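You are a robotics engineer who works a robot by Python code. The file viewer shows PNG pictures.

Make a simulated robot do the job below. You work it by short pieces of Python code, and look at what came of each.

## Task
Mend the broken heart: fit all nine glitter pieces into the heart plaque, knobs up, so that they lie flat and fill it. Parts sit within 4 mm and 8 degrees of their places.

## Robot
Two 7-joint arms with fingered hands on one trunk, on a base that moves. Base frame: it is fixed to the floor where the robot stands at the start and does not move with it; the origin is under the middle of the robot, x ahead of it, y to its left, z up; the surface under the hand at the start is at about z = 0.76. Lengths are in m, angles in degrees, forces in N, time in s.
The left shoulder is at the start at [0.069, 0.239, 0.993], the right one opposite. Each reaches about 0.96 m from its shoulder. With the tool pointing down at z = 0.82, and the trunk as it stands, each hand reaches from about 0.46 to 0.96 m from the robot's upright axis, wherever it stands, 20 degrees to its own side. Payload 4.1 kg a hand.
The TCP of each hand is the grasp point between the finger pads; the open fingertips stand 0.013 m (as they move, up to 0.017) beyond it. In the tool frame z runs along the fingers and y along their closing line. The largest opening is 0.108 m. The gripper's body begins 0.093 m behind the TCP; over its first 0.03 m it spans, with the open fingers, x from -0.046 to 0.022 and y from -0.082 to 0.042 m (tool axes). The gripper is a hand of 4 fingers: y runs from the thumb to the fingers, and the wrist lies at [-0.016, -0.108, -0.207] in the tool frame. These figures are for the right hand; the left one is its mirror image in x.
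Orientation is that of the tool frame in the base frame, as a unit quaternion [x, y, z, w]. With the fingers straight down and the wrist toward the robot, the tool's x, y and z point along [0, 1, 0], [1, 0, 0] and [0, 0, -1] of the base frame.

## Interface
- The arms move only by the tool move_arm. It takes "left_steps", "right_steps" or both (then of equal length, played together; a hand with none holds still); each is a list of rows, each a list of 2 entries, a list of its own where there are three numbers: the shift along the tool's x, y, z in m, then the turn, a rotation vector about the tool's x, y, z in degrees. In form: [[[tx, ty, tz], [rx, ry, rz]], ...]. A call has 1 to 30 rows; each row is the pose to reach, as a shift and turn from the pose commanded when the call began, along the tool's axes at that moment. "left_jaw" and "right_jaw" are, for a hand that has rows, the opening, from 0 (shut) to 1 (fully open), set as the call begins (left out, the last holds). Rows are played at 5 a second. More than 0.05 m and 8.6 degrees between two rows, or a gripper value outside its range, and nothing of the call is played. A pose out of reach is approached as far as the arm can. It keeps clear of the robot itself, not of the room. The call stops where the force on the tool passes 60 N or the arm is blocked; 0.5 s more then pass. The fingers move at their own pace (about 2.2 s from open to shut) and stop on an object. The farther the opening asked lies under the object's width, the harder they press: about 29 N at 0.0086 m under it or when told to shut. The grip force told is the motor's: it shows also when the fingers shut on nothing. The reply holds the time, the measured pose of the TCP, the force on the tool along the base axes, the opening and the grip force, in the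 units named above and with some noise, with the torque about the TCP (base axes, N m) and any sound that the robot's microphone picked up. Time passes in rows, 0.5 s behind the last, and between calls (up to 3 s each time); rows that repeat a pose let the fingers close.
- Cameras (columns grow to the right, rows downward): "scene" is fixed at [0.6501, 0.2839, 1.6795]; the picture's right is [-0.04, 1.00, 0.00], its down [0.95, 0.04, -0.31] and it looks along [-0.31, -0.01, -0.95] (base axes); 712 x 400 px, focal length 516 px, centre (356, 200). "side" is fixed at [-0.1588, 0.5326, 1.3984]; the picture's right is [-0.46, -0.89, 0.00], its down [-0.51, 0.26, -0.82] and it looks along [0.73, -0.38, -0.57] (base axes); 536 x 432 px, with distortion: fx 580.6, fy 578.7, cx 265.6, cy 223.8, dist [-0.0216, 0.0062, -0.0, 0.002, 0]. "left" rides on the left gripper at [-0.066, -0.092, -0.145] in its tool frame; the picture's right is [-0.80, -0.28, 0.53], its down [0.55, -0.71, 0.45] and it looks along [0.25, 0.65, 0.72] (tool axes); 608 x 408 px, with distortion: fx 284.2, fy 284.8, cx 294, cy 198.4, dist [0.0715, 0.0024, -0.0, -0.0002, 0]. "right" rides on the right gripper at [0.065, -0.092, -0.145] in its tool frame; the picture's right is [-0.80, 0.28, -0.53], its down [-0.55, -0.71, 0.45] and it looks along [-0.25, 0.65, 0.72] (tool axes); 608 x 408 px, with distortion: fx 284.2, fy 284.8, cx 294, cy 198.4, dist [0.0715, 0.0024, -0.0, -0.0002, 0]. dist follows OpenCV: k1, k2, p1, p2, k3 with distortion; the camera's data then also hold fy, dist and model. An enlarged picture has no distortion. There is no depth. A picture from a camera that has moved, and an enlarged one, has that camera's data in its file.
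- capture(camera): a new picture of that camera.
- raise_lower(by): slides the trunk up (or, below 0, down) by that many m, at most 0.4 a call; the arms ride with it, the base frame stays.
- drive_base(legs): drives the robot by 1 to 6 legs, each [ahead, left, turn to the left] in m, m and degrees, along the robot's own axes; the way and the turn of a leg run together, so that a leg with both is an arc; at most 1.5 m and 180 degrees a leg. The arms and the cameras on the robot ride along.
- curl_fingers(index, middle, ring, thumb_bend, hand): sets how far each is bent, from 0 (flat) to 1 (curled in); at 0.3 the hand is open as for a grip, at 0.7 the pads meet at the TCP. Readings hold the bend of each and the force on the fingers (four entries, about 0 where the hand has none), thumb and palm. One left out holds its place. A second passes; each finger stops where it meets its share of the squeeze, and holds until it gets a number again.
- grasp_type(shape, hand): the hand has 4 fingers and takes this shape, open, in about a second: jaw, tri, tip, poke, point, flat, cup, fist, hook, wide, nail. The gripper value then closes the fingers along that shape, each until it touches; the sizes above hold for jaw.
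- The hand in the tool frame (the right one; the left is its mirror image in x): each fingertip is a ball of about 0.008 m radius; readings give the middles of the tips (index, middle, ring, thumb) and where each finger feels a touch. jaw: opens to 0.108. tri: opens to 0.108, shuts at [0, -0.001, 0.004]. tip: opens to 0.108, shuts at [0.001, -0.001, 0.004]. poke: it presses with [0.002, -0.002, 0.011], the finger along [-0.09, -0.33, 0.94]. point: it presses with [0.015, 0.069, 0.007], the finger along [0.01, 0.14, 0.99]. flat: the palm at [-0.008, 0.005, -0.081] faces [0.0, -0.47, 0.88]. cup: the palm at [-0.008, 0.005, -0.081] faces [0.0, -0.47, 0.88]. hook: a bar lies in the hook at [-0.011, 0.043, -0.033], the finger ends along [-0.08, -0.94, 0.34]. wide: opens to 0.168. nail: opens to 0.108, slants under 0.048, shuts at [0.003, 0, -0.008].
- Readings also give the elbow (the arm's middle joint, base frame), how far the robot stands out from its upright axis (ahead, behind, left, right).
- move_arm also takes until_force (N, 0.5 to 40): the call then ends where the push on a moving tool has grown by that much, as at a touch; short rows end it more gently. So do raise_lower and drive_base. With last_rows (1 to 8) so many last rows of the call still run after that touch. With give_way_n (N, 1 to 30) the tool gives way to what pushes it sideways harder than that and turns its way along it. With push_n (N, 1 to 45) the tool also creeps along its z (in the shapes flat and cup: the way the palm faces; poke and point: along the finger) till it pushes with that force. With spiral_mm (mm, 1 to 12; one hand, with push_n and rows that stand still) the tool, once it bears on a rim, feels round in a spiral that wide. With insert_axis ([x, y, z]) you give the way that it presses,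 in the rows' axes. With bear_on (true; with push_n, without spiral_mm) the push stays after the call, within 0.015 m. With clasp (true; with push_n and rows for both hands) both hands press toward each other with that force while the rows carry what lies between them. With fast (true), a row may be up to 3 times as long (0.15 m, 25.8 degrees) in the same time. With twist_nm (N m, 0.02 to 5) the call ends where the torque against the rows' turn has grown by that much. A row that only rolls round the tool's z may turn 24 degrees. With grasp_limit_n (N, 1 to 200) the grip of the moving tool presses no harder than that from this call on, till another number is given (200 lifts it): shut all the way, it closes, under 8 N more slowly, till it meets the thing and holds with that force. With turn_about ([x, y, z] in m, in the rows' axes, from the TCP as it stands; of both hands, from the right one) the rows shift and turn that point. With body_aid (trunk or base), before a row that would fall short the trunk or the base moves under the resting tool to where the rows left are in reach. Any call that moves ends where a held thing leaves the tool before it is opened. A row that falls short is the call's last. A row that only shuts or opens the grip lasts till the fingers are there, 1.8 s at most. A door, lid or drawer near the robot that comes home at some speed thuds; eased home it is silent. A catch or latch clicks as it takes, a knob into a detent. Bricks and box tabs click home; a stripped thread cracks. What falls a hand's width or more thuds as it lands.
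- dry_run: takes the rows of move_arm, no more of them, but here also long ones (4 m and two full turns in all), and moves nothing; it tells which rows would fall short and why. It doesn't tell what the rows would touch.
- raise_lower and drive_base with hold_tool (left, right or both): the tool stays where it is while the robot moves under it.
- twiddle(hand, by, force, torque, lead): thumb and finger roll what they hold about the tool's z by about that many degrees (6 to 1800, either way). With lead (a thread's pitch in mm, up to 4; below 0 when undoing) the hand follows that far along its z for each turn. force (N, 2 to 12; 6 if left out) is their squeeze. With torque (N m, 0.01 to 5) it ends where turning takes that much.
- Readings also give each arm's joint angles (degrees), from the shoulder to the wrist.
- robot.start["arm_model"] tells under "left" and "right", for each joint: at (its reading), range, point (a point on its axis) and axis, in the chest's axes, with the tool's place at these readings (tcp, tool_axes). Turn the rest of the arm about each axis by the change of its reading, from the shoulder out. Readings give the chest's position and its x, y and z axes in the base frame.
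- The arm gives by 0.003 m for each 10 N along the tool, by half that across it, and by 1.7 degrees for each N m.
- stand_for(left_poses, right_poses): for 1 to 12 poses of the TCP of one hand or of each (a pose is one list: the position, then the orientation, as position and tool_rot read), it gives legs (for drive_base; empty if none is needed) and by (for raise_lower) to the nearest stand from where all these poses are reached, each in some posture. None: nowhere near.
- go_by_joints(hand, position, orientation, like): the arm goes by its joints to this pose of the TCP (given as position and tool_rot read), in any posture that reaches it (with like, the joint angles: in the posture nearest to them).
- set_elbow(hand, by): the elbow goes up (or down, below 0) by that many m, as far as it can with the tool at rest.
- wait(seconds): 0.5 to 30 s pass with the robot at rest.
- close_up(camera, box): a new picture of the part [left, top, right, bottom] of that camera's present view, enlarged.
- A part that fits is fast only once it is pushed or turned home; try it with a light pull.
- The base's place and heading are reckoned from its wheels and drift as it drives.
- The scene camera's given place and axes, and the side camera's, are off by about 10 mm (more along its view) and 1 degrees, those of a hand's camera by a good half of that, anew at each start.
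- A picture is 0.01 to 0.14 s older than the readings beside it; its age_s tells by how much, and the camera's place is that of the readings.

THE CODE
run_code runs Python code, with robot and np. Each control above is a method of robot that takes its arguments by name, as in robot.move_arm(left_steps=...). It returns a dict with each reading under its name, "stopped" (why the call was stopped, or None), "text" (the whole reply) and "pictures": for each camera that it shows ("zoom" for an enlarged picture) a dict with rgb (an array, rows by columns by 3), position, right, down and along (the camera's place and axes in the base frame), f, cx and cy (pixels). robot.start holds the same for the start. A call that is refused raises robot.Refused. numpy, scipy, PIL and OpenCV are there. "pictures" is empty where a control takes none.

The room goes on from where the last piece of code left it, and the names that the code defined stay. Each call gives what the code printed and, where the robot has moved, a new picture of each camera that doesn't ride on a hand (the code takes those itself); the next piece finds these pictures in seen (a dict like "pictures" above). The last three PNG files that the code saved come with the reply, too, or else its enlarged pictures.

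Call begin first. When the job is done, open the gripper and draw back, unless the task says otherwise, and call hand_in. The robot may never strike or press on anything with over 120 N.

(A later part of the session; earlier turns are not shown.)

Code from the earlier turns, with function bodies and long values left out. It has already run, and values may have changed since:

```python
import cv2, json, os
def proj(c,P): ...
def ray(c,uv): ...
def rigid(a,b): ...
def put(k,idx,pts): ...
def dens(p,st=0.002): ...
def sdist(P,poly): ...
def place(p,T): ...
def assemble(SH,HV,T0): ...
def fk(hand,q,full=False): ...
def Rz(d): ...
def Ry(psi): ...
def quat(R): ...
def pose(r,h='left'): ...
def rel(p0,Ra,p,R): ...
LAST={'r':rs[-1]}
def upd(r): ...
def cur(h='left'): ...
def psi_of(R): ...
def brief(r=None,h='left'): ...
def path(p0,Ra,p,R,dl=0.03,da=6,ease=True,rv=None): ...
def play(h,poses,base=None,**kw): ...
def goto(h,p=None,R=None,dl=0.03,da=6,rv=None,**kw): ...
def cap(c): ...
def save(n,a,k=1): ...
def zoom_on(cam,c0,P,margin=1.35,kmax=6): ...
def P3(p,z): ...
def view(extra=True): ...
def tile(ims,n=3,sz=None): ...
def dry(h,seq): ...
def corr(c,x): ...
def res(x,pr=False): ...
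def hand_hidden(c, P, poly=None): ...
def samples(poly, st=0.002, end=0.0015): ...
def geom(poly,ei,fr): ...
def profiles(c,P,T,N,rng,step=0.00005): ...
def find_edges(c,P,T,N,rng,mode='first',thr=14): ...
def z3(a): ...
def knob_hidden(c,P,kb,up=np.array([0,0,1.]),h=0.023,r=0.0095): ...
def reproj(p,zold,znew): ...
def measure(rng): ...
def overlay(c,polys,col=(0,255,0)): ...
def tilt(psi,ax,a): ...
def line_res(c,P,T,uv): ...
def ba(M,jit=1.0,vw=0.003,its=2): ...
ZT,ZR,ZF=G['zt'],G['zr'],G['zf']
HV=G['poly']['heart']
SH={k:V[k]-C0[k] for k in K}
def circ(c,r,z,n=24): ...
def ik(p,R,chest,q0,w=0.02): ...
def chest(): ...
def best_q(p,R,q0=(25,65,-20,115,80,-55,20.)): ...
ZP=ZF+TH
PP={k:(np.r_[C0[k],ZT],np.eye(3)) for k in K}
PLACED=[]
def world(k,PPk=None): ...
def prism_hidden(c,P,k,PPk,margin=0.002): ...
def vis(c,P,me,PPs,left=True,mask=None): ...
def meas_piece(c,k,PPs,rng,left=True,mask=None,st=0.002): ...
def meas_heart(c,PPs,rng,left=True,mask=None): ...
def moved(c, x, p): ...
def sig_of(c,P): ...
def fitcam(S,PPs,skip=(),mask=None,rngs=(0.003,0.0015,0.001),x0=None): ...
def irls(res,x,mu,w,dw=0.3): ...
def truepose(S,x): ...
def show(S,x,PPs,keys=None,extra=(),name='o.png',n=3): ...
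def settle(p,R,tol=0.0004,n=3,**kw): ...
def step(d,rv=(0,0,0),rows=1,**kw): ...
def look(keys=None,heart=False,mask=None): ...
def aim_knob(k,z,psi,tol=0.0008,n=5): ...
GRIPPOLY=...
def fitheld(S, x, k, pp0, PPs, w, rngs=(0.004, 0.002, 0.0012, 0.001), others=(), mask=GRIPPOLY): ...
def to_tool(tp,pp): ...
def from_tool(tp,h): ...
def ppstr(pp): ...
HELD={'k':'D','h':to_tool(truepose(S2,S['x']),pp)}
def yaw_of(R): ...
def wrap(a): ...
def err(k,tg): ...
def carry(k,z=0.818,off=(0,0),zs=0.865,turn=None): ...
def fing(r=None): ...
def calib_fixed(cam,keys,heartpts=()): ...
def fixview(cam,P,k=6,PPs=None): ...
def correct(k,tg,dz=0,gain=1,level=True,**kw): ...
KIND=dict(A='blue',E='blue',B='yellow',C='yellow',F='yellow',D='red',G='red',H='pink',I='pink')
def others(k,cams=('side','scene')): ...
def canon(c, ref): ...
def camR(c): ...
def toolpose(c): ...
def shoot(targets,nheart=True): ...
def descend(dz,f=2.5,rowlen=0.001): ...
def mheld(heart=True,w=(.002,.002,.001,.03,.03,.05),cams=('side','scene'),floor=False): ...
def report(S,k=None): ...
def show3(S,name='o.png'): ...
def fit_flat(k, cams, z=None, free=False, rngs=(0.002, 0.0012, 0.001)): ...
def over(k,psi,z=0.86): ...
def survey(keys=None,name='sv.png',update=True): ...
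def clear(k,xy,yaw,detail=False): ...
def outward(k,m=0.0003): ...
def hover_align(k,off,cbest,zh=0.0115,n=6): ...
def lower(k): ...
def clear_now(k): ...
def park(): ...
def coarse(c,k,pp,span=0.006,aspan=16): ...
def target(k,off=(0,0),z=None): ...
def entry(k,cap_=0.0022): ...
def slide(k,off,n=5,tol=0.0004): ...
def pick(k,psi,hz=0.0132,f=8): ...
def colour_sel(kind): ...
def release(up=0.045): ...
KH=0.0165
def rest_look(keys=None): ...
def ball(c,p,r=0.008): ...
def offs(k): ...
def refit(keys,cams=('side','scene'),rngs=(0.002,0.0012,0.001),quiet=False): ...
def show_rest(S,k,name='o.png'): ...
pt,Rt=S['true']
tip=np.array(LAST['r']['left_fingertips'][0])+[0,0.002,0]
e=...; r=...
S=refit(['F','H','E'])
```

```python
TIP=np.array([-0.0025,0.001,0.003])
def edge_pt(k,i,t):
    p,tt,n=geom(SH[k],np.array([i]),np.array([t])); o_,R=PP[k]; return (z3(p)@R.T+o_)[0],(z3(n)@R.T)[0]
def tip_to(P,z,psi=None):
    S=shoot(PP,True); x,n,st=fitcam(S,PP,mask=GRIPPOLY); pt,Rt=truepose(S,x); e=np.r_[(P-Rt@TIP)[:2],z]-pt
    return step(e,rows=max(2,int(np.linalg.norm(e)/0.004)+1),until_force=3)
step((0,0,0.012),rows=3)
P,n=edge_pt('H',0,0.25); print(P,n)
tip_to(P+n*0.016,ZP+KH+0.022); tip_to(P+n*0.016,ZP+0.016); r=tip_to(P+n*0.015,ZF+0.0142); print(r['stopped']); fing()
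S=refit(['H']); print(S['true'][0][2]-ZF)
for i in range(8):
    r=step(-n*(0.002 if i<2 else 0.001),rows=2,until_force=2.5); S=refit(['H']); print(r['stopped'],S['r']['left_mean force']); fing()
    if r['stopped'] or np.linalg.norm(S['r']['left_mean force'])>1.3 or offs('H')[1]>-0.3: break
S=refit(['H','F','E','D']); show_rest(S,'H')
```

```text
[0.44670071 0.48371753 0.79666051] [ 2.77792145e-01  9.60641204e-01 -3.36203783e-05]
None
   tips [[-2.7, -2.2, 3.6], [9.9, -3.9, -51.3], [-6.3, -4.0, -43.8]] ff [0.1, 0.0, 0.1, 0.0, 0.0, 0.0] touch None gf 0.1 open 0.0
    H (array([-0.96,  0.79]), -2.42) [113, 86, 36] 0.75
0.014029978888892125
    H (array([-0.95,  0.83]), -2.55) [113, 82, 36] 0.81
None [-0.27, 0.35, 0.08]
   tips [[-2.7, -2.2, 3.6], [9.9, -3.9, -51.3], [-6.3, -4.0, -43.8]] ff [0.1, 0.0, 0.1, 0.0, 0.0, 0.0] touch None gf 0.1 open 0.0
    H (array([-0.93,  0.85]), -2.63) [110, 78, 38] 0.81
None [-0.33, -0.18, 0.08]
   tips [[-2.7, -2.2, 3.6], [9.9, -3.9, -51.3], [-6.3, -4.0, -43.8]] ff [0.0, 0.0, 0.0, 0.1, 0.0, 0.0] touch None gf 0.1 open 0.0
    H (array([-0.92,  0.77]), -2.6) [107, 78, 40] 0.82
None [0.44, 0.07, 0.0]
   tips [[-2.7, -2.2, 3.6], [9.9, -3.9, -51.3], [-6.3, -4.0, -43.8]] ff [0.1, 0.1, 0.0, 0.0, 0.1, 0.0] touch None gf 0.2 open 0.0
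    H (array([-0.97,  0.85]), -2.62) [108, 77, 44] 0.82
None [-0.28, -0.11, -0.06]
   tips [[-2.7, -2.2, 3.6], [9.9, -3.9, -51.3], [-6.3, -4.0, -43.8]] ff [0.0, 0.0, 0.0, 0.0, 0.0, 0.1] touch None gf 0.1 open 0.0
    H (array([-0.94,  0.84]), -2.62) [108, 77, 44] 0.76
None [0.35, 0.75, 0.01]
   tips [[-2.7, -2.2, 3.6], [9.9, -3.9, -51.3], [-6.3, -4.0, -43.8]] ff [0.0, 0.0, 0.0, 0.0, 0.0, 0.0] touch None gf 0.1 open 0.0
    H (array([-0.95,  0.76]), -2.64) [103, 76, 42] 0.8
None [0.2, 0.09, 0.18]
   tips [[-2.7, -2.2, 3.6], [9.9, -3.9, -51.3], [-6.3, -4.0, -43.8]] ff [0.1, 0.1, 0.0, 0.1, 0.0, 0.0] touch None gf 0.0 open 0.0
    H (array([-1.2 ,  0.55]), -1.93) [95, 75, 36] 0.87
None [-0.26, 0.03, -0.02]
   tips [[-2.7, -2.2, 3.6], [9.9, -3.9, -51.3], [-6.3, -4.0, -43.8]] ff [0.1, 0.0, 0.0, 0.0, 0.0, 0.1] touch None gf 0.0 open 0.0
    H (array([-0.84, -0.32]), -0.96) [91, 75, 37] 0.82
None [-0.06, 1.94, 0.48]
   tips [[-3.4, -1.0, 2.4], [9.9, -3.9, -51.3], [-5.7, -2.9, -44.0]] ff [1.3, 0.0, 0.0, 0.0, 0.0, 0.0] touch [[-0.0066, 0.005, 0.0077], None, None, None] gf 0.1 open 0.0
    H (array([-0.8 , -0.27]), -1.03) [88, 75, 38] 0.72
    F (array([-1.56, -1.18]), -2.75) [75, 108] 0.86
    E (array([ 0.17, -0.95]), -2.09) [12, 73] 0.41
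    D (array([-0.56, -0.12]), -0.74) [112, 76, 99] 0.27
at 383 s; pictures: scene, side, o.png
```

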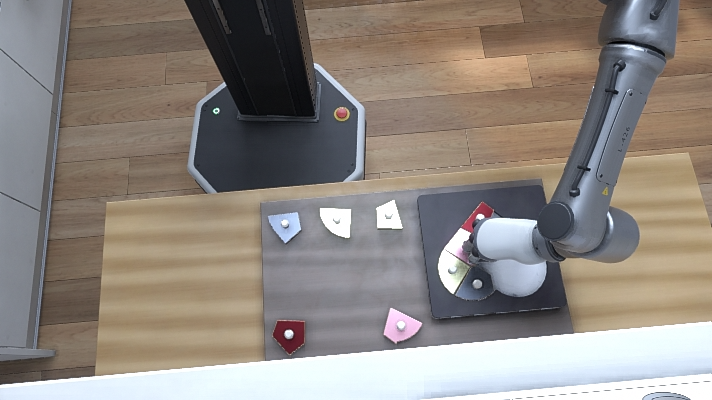

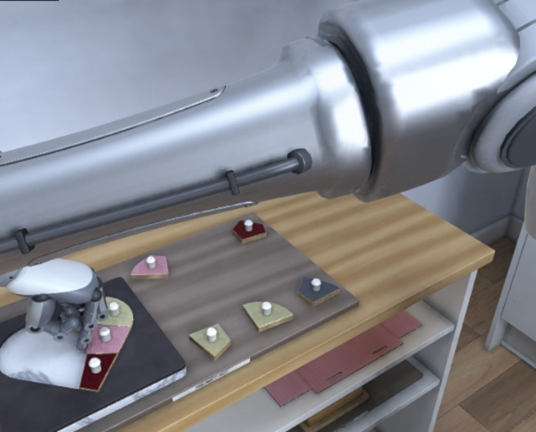

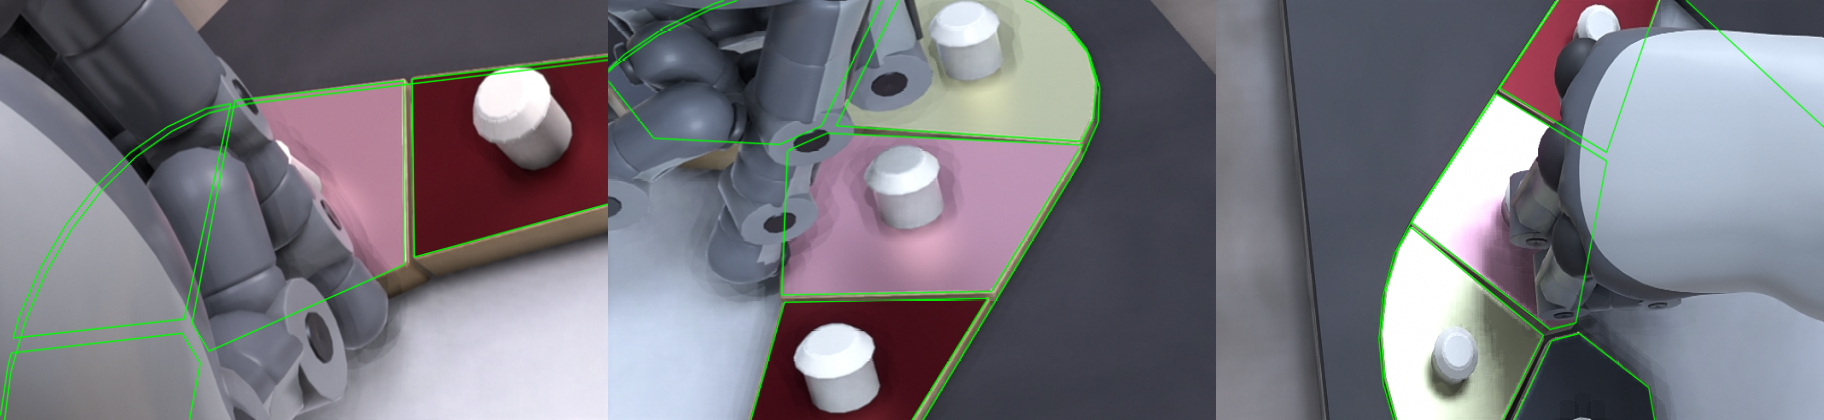

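```python
step(n*0.005,rows=2); step((0,0,0.07),rows=7)
upd(robot.grasp_type(shape='tri',hand='left')); upd(robot.move_arm(left_steps=[[[0,0,0],[0,0,0]]]*8,left_jaw=0.3)); fing()
if over('B',-168):
    survey()
    off,cb=entry('B'); print(off,cb)
    if pick('B',-168) is not None and carry('B',0.822,off):
        S=mheld(); report(S); S=mheld(); report(S); HELD['S']=S; show3(S); print(clear_now('B'),HELD['h'][0]*1000)
```

```text
tips [[-8.5, 23.7, 3.6], [10.2, 24.5, 4.0], [1.5, -25.1, 3.4]] ff [0.0, 0.0, 0.0, 0.0, 0.0, 0.0] touch None gf 0.1 open 0.0332
to B every row is in reach
left p [0.4046 0.2288 0.8614] psi -168.0 z-axis [-0.003 -0.    -1.   ] F [-0.5, 1.4, 0.5] open 0.0332 gf 0.0 q [43.5, 56.1, -58.8, 120.6, 101.6, -95.1, -98.2] elb [0.3152, 0.5105, 1.1264] chest z 1.2647 stopped None
    ["left joints allow a turn about the tool's z of: [130.0, -240.0]"]
  survey D off mm [-0.36 -0.16] yaw -0.82 moved [ 0.21 -0.04] [112] 0.27 
  survey H off mm [-1.07 -0.6 ] yaw -0.89 moved [-0.27 -0.33] [122] 0.43 
  survey F off mm [-1.19 -1.24] yaw -3.30 moved [ 0.38 -0.06] [108] 0.69 
  survey E off mm [ 0.24 -1.09] yaw -2.65 moved [ 0.08 -0.14] [69] 0.61 
[-0.00142358 -0.00201283  0.01249755] 0.002205619410099821
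  aim err [-1.4  3.6 -0.2] [-0.08 -0.13  0.04]
  aim err [ 0.3 -0.2  0.3] [-0.01 -0.1  -0.01]
  at knob err [ 0.1 -0.2 -0.7]
   tips [[-10.1, 8.4, 4.1], [9.0, 10.2, 4.2], [0.4, -13.3, 3.6]] ff [1.5, 3.4, 0.0, 0.0, 4.7, 0.0] touch [[-0.006, 0.0043, 0.0022], [0.0059, 0.0055, 0.0015], None, [-0.0005, -0.0072, 0.0022]] gf 5.4 open 0.0064
   tips [[-9.6, 7.5, 4.0], [9.0, 10.2, 4.2], [0.4, -13.3, 3.6]] ff [1.6, 3.6, 0.1, 0.0, 4.6, 0.1] touch [[-0.005, 0.0042, 0.0019], [0.0053, 0.006, 0.0014], None, [0.0006, -0.0071, 0.0027]] gf 5.9 open 0.0063
  coarse 34.0 [3.  5.5] 5.0
  lifted  [-3.8 -1.3 11.3] [45] 0.17 [-0.82 -0.13  0.02  0.12 -0.6  -0.18]
turn 105.9 to psi -62.1: every row is in reach
left p [0.4941 0.57   0.8669] psi -62.1 z-axis [ 0.009 -0.002 -1.   ] F [-0.2, 0.6, -0.2] open 0.0063 gf 7.2 q [20.4, 86.7, -40.7, 87.1, 128.1, -53.1, -77.5] elb [0.1522, 0.6175, 1.2352] chest z 1.2579 stopped None
    ["left joints allow a turn about the tool's z of: [130.0, -30.0]"]
left p [0.4928 0.572  0.822 ] psi -62.1 z-axis [-0.     0.002 -1.   ] F [-0.5, -0.8, -0.3] open 0.0063 gf 7.5 q [19.7, 81.6, -41.5, 82.6, 125.3, -53.0, -79.6] elb [0.1609, 0.6079, 1.2024] chest z 1.2579 stopped None
    ["left joints allow a turn about the tool's z of: [130.0, -30.0]"]
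  B off mm [-1.18 -3.3  13.03] yaw 1.25 tilt [ 2.2 -0.3] | n [54, 17, 27] med 0.42 sd [0.13 0.07 0.25] dy [ 0.7 -1.1 -0.2 -0.5  1.9  1.3] | cam [ 0.4 -2.  -0.2] 277 (0.35, array([0.1 , 0.13, 0.25])) F [0.22, 0.29, -0.65] gf 7.9
  B off mm [-1.27 -3.22 13.04] yaw 1.28 tilt [ 2.9 -0.4] | n [54, 18, 27] med 0.36 sd [0.13 0.07 0.25] dy [-0.1  0.  -0.1  0.   0.7  0.1] | cam [ 0.4 -1.9 -0.1] 283 (0.4, array([0.1 , 0.13, 0.24])) F [0.17, -0.34, -0.42] gf 6.7
{'rim': 2.42} [-3.78032311 -0.03712657 11.56264688]
at 416 s; pictures: scene, side, sv.png, pk.png, o.png
```

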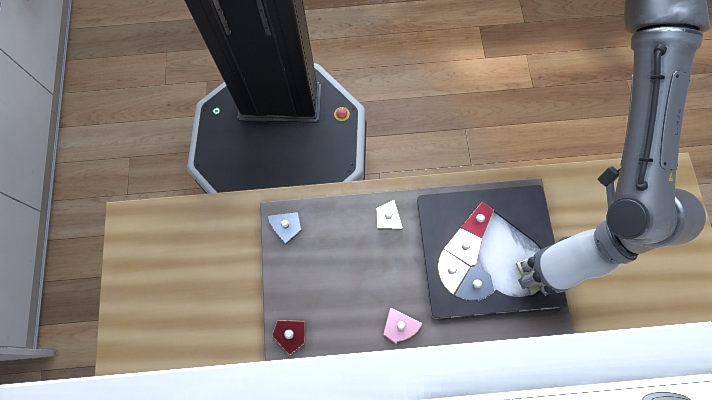

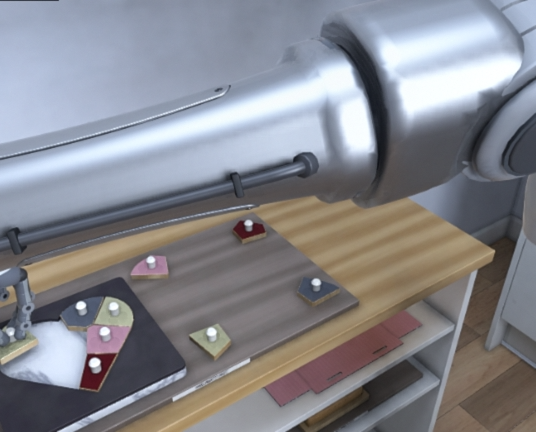

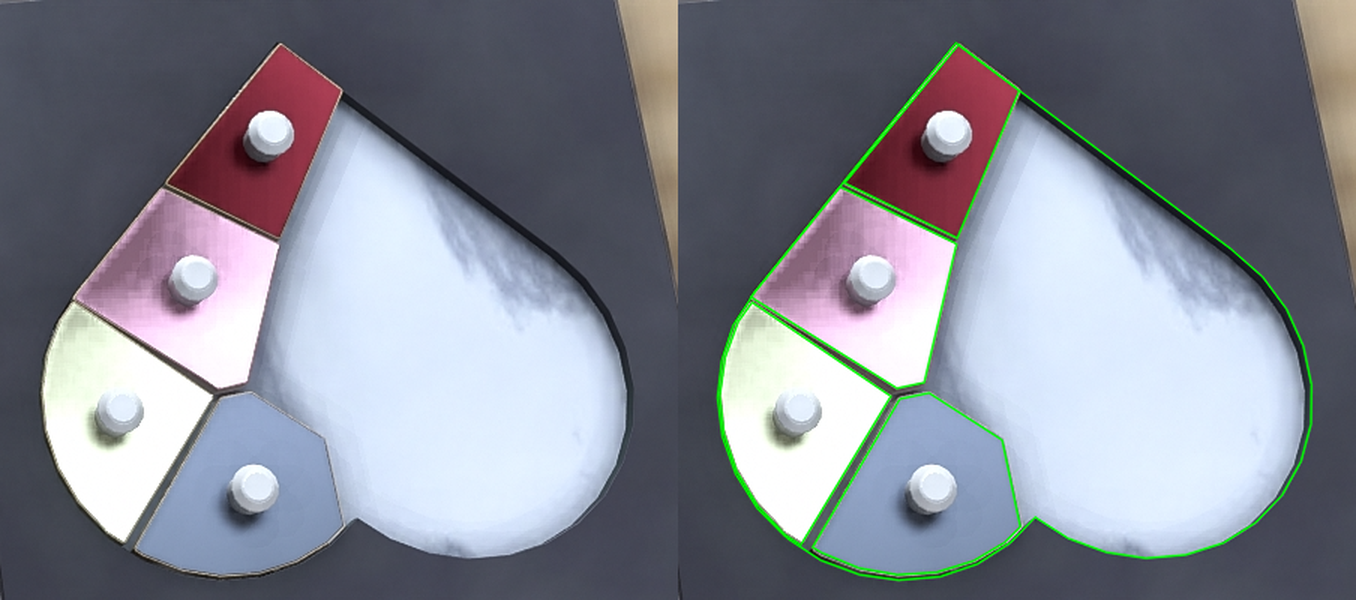

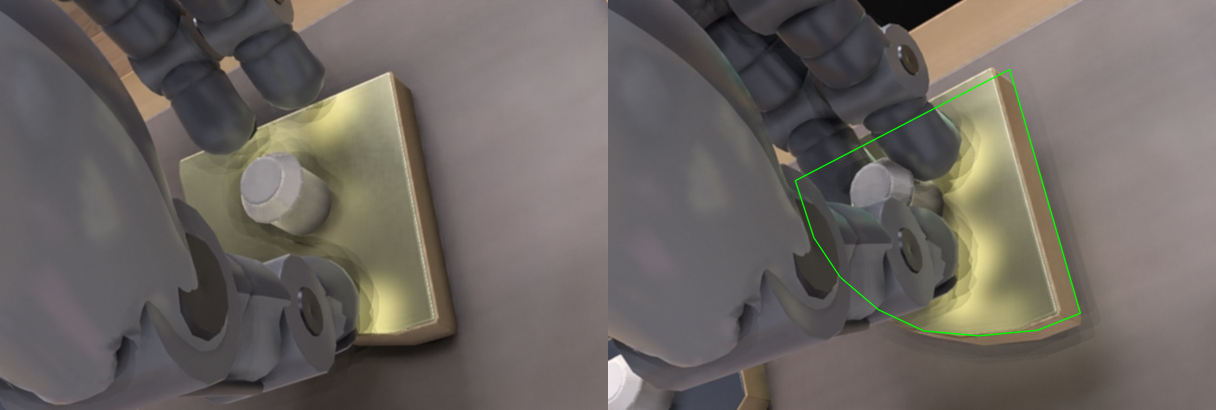

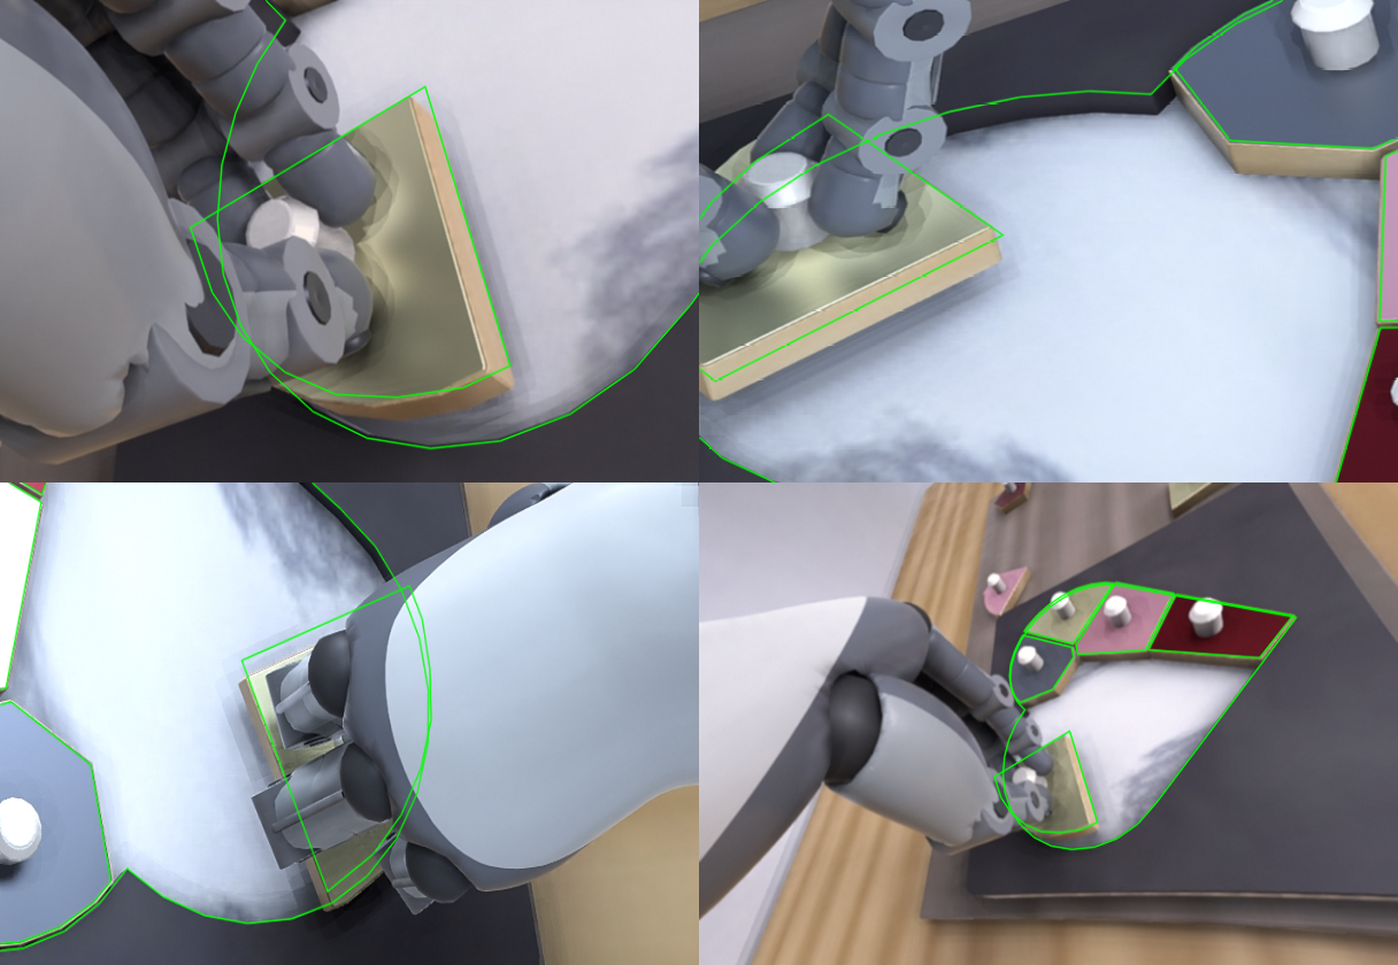

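```python
def coarse(c,k,pp,span=0.0035,aspan=16):
    img=cv2.GaussianBlur(c['rgb'],(5,5),0).astype(np.float32)+2; ch=img/img.sum(-1,keepdims=True); H,W=img.shape[:2]
    def at(A,P):
        uv=proj(c,P); u=np.clip(np.round(uv[...,0]).astype(int),0,W-1); v=np.clip(np.round(uv[...,1]).astype(int),0,H-1); return A[v,u]
    o_,R=pp; gx=np.array([(a,b) for a in np.arange(-.04,.04,.002) for b in np.arange(-.04,.04,.002)]); gx=gx[sdist(gx,SH[k])<-0.004]
    P=z3(gx)@R.T+o_; ok=~hand_hidden(c,P,GRIPPOLY); ref=np.median(at(ch,P[ok]),0)
    if KIND[k]=='yellow':
        r,g,b=np.moveaxis(img,-1,0); M=(((g-r)/(g+r)>-0.04)&((g-b)/(g+b)>0.025)).astype(float)
    else: M=np.exp(-((ch-ref)**2).sum(-1)/(0.09 if KIND[k]=='red' else 0.028)**2/2)
    u,v=np.meshgrid(np.arange(0,W,4),np.arange(0,H,4)); Pg=c['position']+ray(c,np.stack([u,v],-1).reshape(-1,2).astype(float))*0.2
    vm=cv2.resize((~hand_hidden(c,Pg,GRIPPOLY)).reshape(u.shape).astype(np.float32),(W,H)); M=(M-0.5)*vm
    ei,fr=samples(SH[k],0.002); p,t,n=geom(SH[k],ei,fr); pin=np.vstack([p-n*0.0007,p-n*0.002]); pout=np.vstack([p+n*0.0007,p+n*0.002])
    d=np.arange(-span,span+1e-9,0.0005); D=np.array([(a,b,0) for a in d for b in d]); best=(-1e9,)
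    for a in np.arange(-aspan,aspan+.1,1.0):
        Rn=Rz(a)@R; s=at(M,(z3(pin)@Rn.T+o_)[None]+D[:,None]).sum(1)-at(M,(z3(pout)@Rn.T+o_)[None]+D[:,None]).sum(1); j=s.argmax()
        if s[j]>best[0]: best=(s[j],D[j],a)
    print('  coarse',round(float(best[0]),1),(best[1][:2]*1000).round(1),best[2]); return (o_+best[1],Rz(best[2])@R)
def reacquire():
    k=HELD['k']; HELD['h']=(np.array([0.001,0.0015,0.0113]),HELD['h'][1]); S=shoot(PP,False); g=from_tool(S['pose'],HELD['h']); g=(g[0],Rz(yaw_of(g[1])))
    g=coarse(S['z'][k],k,g); pp,info=fitheld(S,np.zeros(6),k,g,{},[.002,.002,.0003,.02,.02,.05],rngs=(0.0012,0.001)); HELD['h']=to_tool(S['pose'],pp); print(HELD['h'][0]*1000,info)
reacquire()
S=mheld(); report(S); S=mheld(); report(S); HELD['S']=S; show3(S); print(clear_now('B'),HELD['h'][0]*1000)
```

```text
coarse 74.0 [-0.5 -0.5] 0.0
[ 0.64349932  1.26583369 11.39996606] {'n': [54], 'med': np.float64(0.09), 'sd_mm': array([0.25, 0.18, 0.29]), 'sd_deg': array([0.57, 1.05, 0.36]), 'y': array([ 0.07,  0.54, -0.1 ,  2.52,  0.71,  0.01])}
  B off mm [ 2.22 -1.68 14.01] yaw 2.28 tilt [ 4.3 -3.4] | n [55, 48, 32] med 0.36 sd [0.11 0.07 0.24] dy [-1.   0.6  0.8  1.   3.8  1.2] | cam [ 0.4 -1.9 -0.1] 282 (0.38, array([0.1 , 0.13, 0.25])) F [-0.15, 0.25, 0.23] gf 7.3
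  B off mm [ 2.17 -1.8  13.9 ] yaw 2.24 tilt [ 4.5 -2.8] | n [55, 48, 32] med 0.33 sd [0.11 0.07 0.23] dy [-0.  -0.1 -0.1 -0.6  0.2 -0. ] | cam [ 0.4 -1.9 -0.1] 282 (0.39, array([0.1 , 0.13, 0.25])) F [0.18, -0.24, 0.13] gf 7.2
{'rim': -1.53} [-0.07794713  0.27984295 10.70224203]
at 417 s; pictures: scene, side, o.png
```

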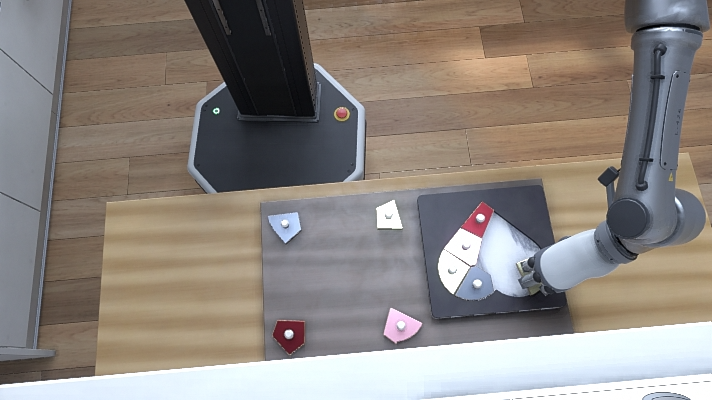

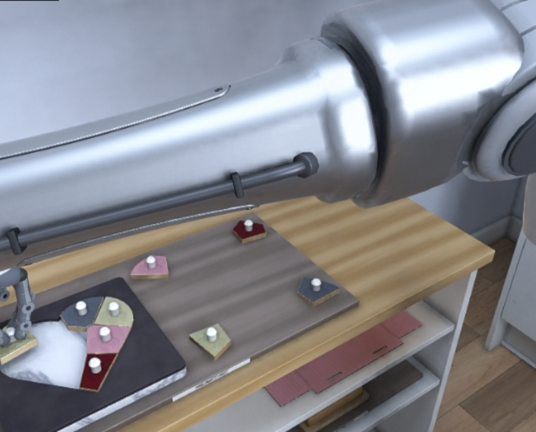

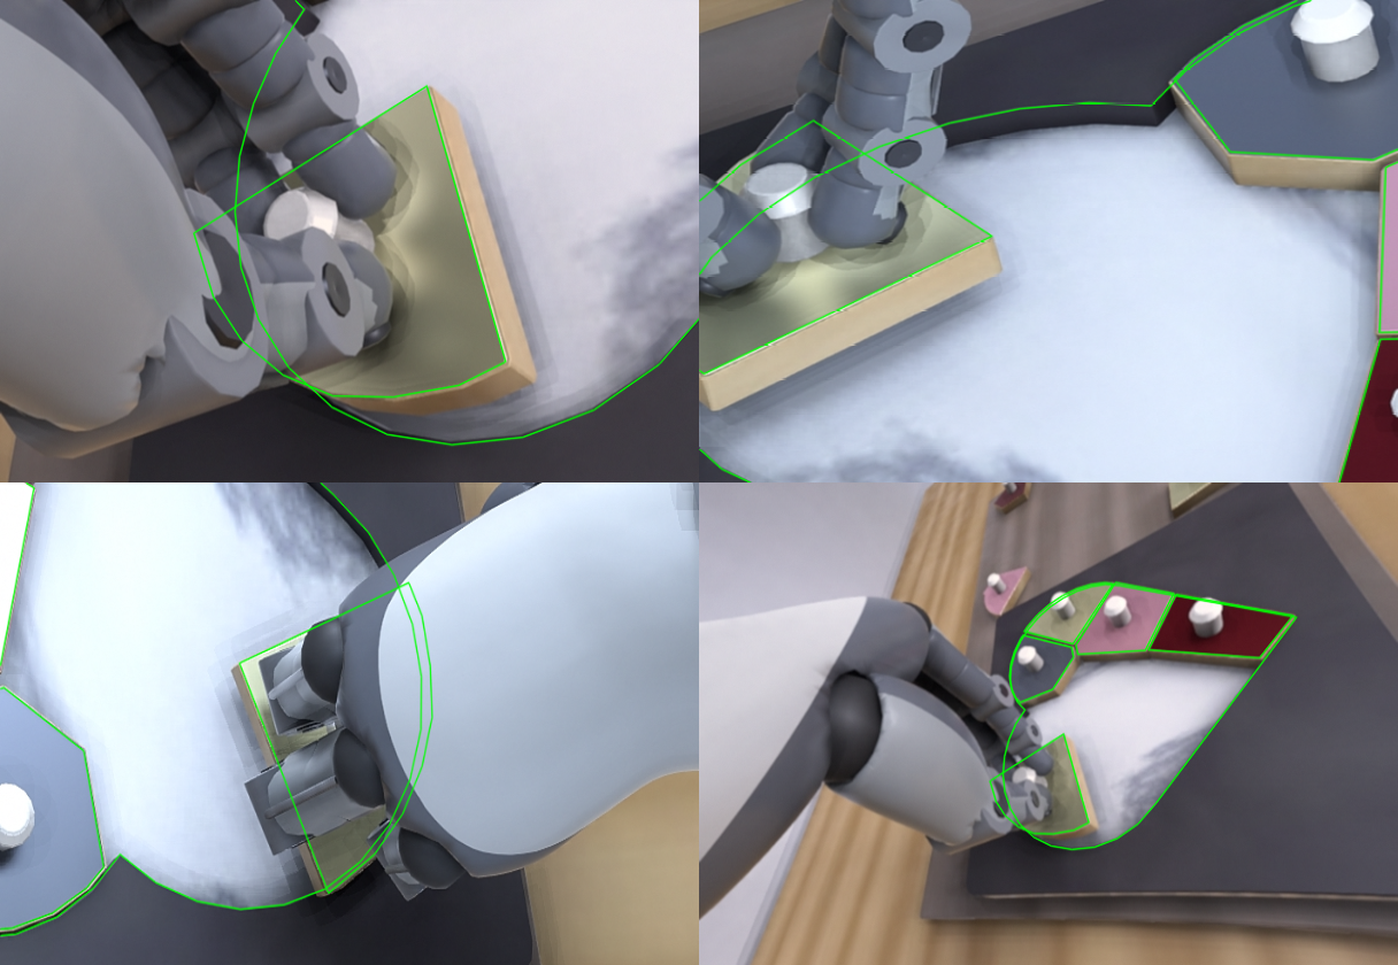

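```python
if hover_align('B',off,cb) and lower('B'): print(slide('B',outward('B',0.0002)))
show3(HELD['S']); brief(); fing()
```

```text
B off mm [-2.08 -2.02 11.93] yaw 0.60 tilt [0.8 0.3] | n [54, 47, 36] med 0.34 sd [0.11 0.07 0.21] dy [ 0.1 -0.1 -0.3 -0.2  0.8  0.3] | cam [ 0.2 -0.4 -1.3] 298 (0.43, array([0.09, 0.14, 0.21])) F [0.21, -0.11, -0.11] gf 7.1
     clear {'rim': 2.13}
  descend: stopped in row 14 (left  F [0.2, 0.0, 0.8]
  B off mm [-2.23 -2.68  0.05] yaw 0.88 tilt [1.5 0. ] | n [56, 50, 37] med 0.41 sd [0.11 0.07 0.22] dy [-0.5  0.4  0.3  0.2  0.7  0.2] | cam [-0.9 -0.5  0. ] 258 (0.3, array([0.09, 0.18, 0.25])) F [-0.12, 0.1, 1.29] gf 6.9
     clear {'rim': 2.7}
left p [0.4867 0.5729 0.8073] psi -64.2 z-axis [ 0.075 -0.048 -0.996] F [0.3, 1.0, 1.2] open 0.0045 gf 6.9 q [15.5, 79.5, -37.1, 79.6, 130.0, -53.7, -89.1] elb [0.1527, 0.6062, 1.1855] chest z 1.2579 stopped None
   tips [[-10.5, 5.4, 4.1], [9.9, 9.4, 4.8], [-0.9, -12.1, 2.6]] ff [4.1, 5.0, 0.1, 0.1, 6.1, 0.1] touch [[-0.0096, 0.0053, 0.0045], [0.0055, 0.0054, 0.0031], None, [0.0006, -0.0076, 0.0026]] gf 6.9 open 0.0045
at 422 s; pictures: scene, side, o.png
```

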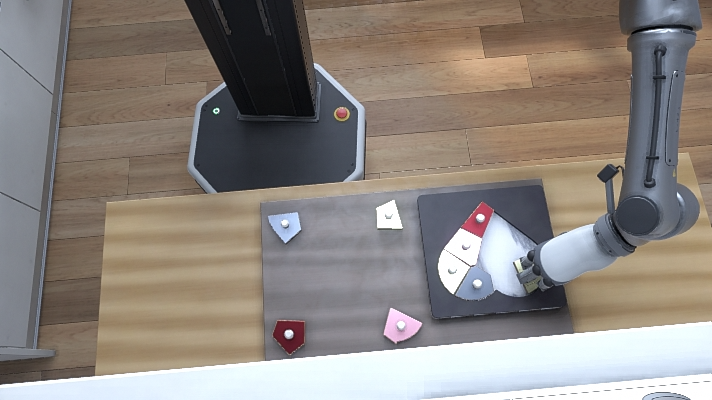

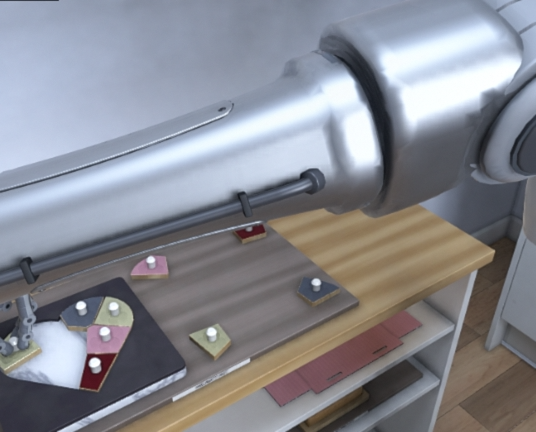

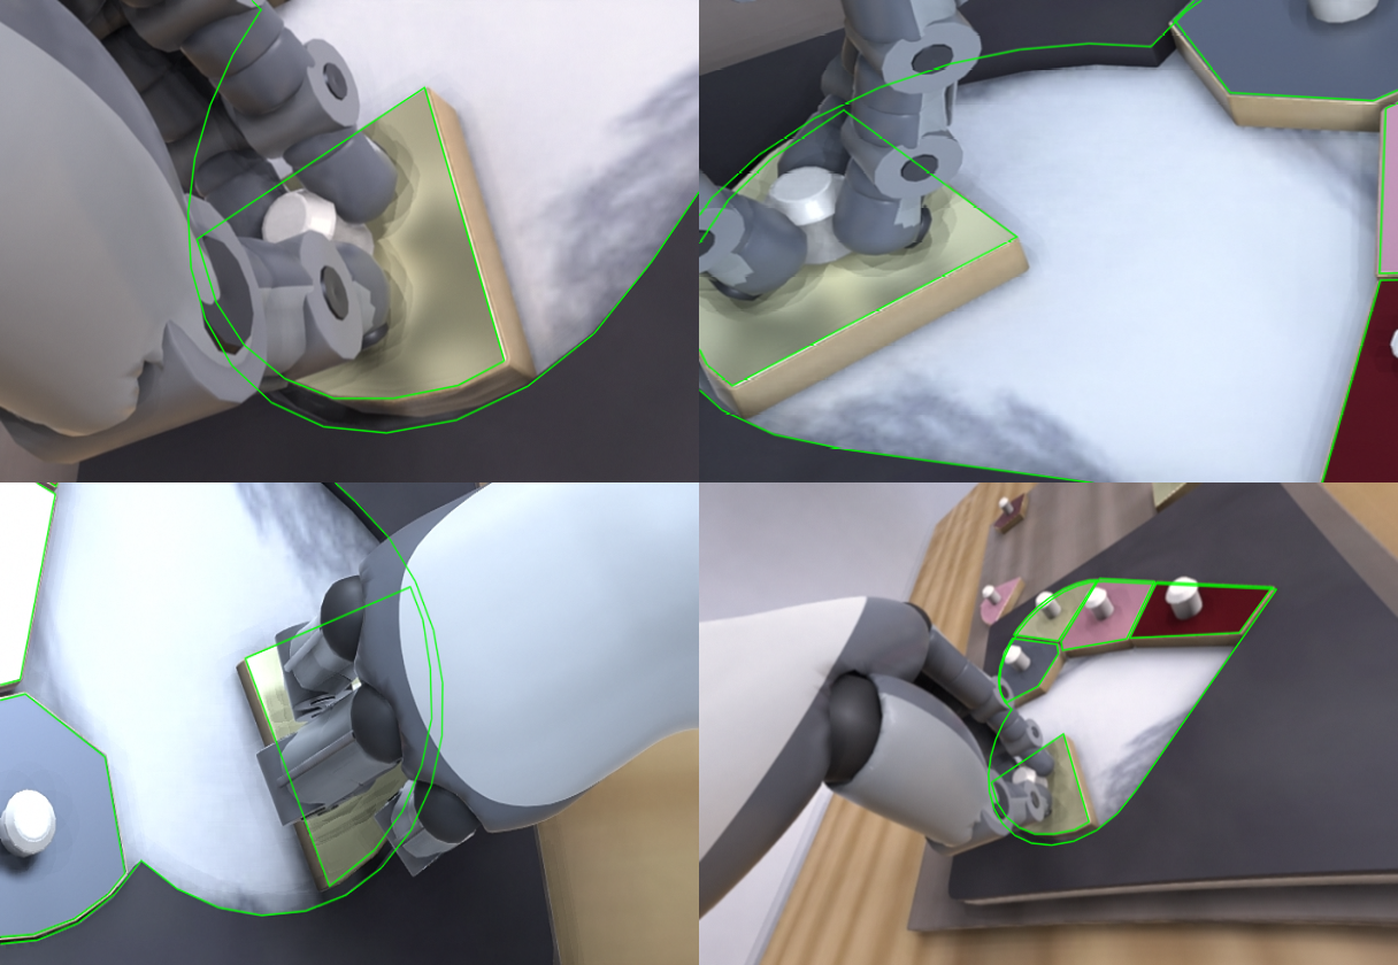

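```python
step((0,0,0.0003),rows=4,left_jaw=0.0,grasp_limit_n=3); S=mheld(); report(S); fing(); HELD['S']=S
print(slide('B',outward('B',0.0002))); fing()
show3(HELD['S'])
```

```text
B off mm [-2.61 -2.85 -0.03] yaw -0.97 tilt [1.4 0.5] | n [56, 51, 34] med 0.43 sd [0.12 0.07 0.22] dy [-0.2  0.1 -0.4 -0.6 -0.1 -1.8] | cam [-1.  -0.5 -0. ] 258 (0.28, array([0.09, 0.18, 0.25])) F [-0.38, -0.11, 1.63] gf 2.7
   tips [[-10.1, 7.4, 4.9], [8.6, 10.0, 4.9], [-0.1, -11.4, 2.6]] ff [2.0, 3.5, 0.0, 0.0, 5.4, 0.0] touch [[-0.0056, 0.0055, 0.0009], [0.0051, 0.0049, 0.0027], None, [-0.0008, -0.0108, 0.0043]] gf 2.7 open 0.0032
  B off mm [-0.19  0.25 -0.15] yaw 0.07 tilt [1.6 1.1] | n [56, 48, 35] med 0.56 sd [0.13 0.07 0.22] dy [ 0.  -0.  -0.2 -0.4 -0.   0.3] | cam [-0.7 -1.4 -0.9] 261 (0.33, array([0.09, 0.18, 0.25])) F [-0.58, -0.54, 0.98] gf 3.1
     clear {'rim': 0.59} None
True
   tips [[-10.1, 7.4, 4.9], [8.6, 10.0, 4.9], [-0.1, -11.4, 2.6]] ff [2.0, 3.3, 0.0, 0.0, 5.2, 0.0] touch [[-0.0054, 0.0054, 0.0022], [0.005, 0.0048, 0.0033], None, [-0.0012, -0.0103, 0.0046]] gf 3.1 open 0.0032
at 426 s; pictures: scene, side, o.png
```

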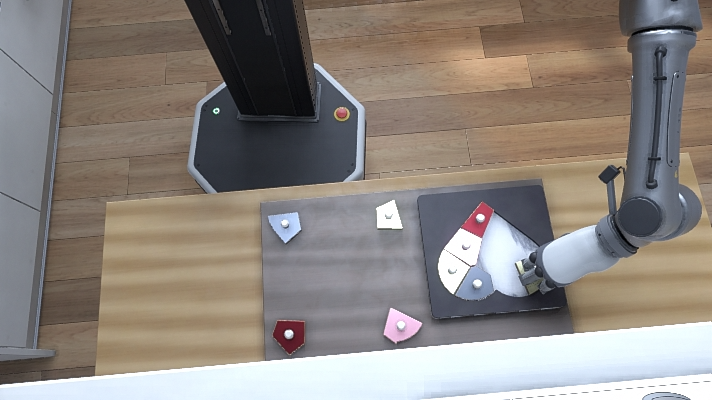

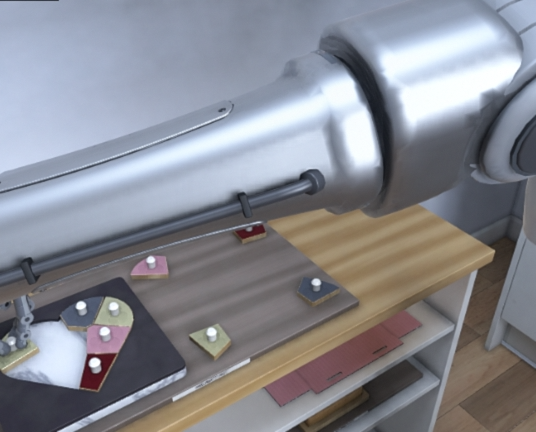

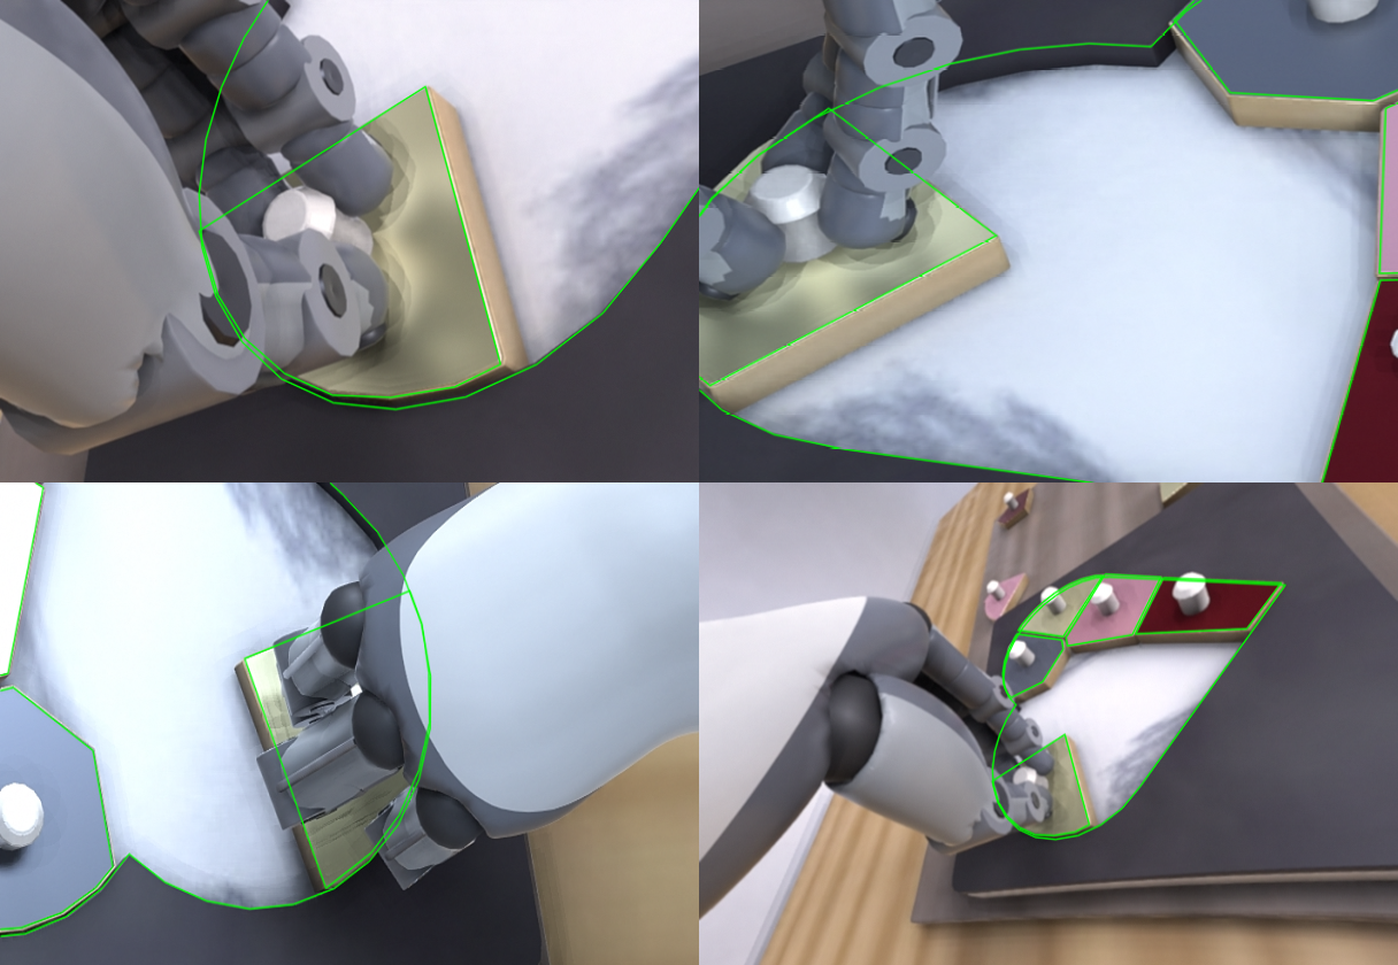

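```python
def release(up=0.045,lift=0.0022):
    k=HELD['k']; step((0,0,lift),rows=3); S=mheld(); report(S); HELD['S']=S
    e,a=err(k,target(k,outward(k,0.0002)))
    if np.linalg.norm(e[:2])>0.0006 or abs(a)>1.2:
        correct(k,target(k,outward(k,0.0002)),level=False,gain=0.8,until_force=3); S=mheld(); report(S)
    step((0,0,0.001),rows=3,left_jaw=0.19); fing()
    step((0,0,0.012),rows=4); step((0,0,up-0.015),rows=4); HELD.clear(); PLACED.append(k); PP[k]=(np.r_[PP[k][0][:2],ZP],Rz(yaw_of(PP[k][1])))
    upd(robot.move_arm(left_steps=[[[0,0,0],[0,0,0]]]*2,left_jaw=0.3)); return k
release(); refit(['B']); park(); survey()
```

```text
B off mm [-0.1   0.13  1.77] yaw -0.90 tilt [1.2 1.6] | n [56, 48, 35] med 0.38 sd [0.12 0.07 0.22] dy [ 0.1  0.  -0.1 -0.6 -0.4 -0.9] | cam [-0.7 -1.  -0.2] 261 (0.32, array([0.1 , 0.18, 0.25])) F [-0.01, 0.12, -0.53] gf 3.3
   tips [[-9.7, 18.4, 3.9], [9.4, 17.5, 5.4], [0.2, -19.1, 3.3]] ff [0.1, 0.0, 0.0, 0.0, 0.1, 0.1] touch None gf 0.1 open 0.0182
    B (array([ 0.72, -0.12]), -2.1) [79, 46, 88] 0.78
  survey D off mm [-0.34 -0.16] yaw -0.82 moved [ 0.02 -0.  ] [112] 0.22 
  survey H off mm [-0.9 -0.5] yaw -1.17 moved [0.17 0.1 ] [122] 0.63 
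  survey F off mm [-1.17 -1.28] yaw -3.42 moved [ 0.02 -0.04] [105] 0.51 
  survey E off mm [ 0.23 -1.07] yaw -2.69 moved [-0.01  0.02] [70] 0.61 
  survey B off mm [ 0.45 -0.1 ] yaw -1.76 moved [-0.27  0.02] [108] 0.24
at 438 s; pictures: scene, side, sv.png
```

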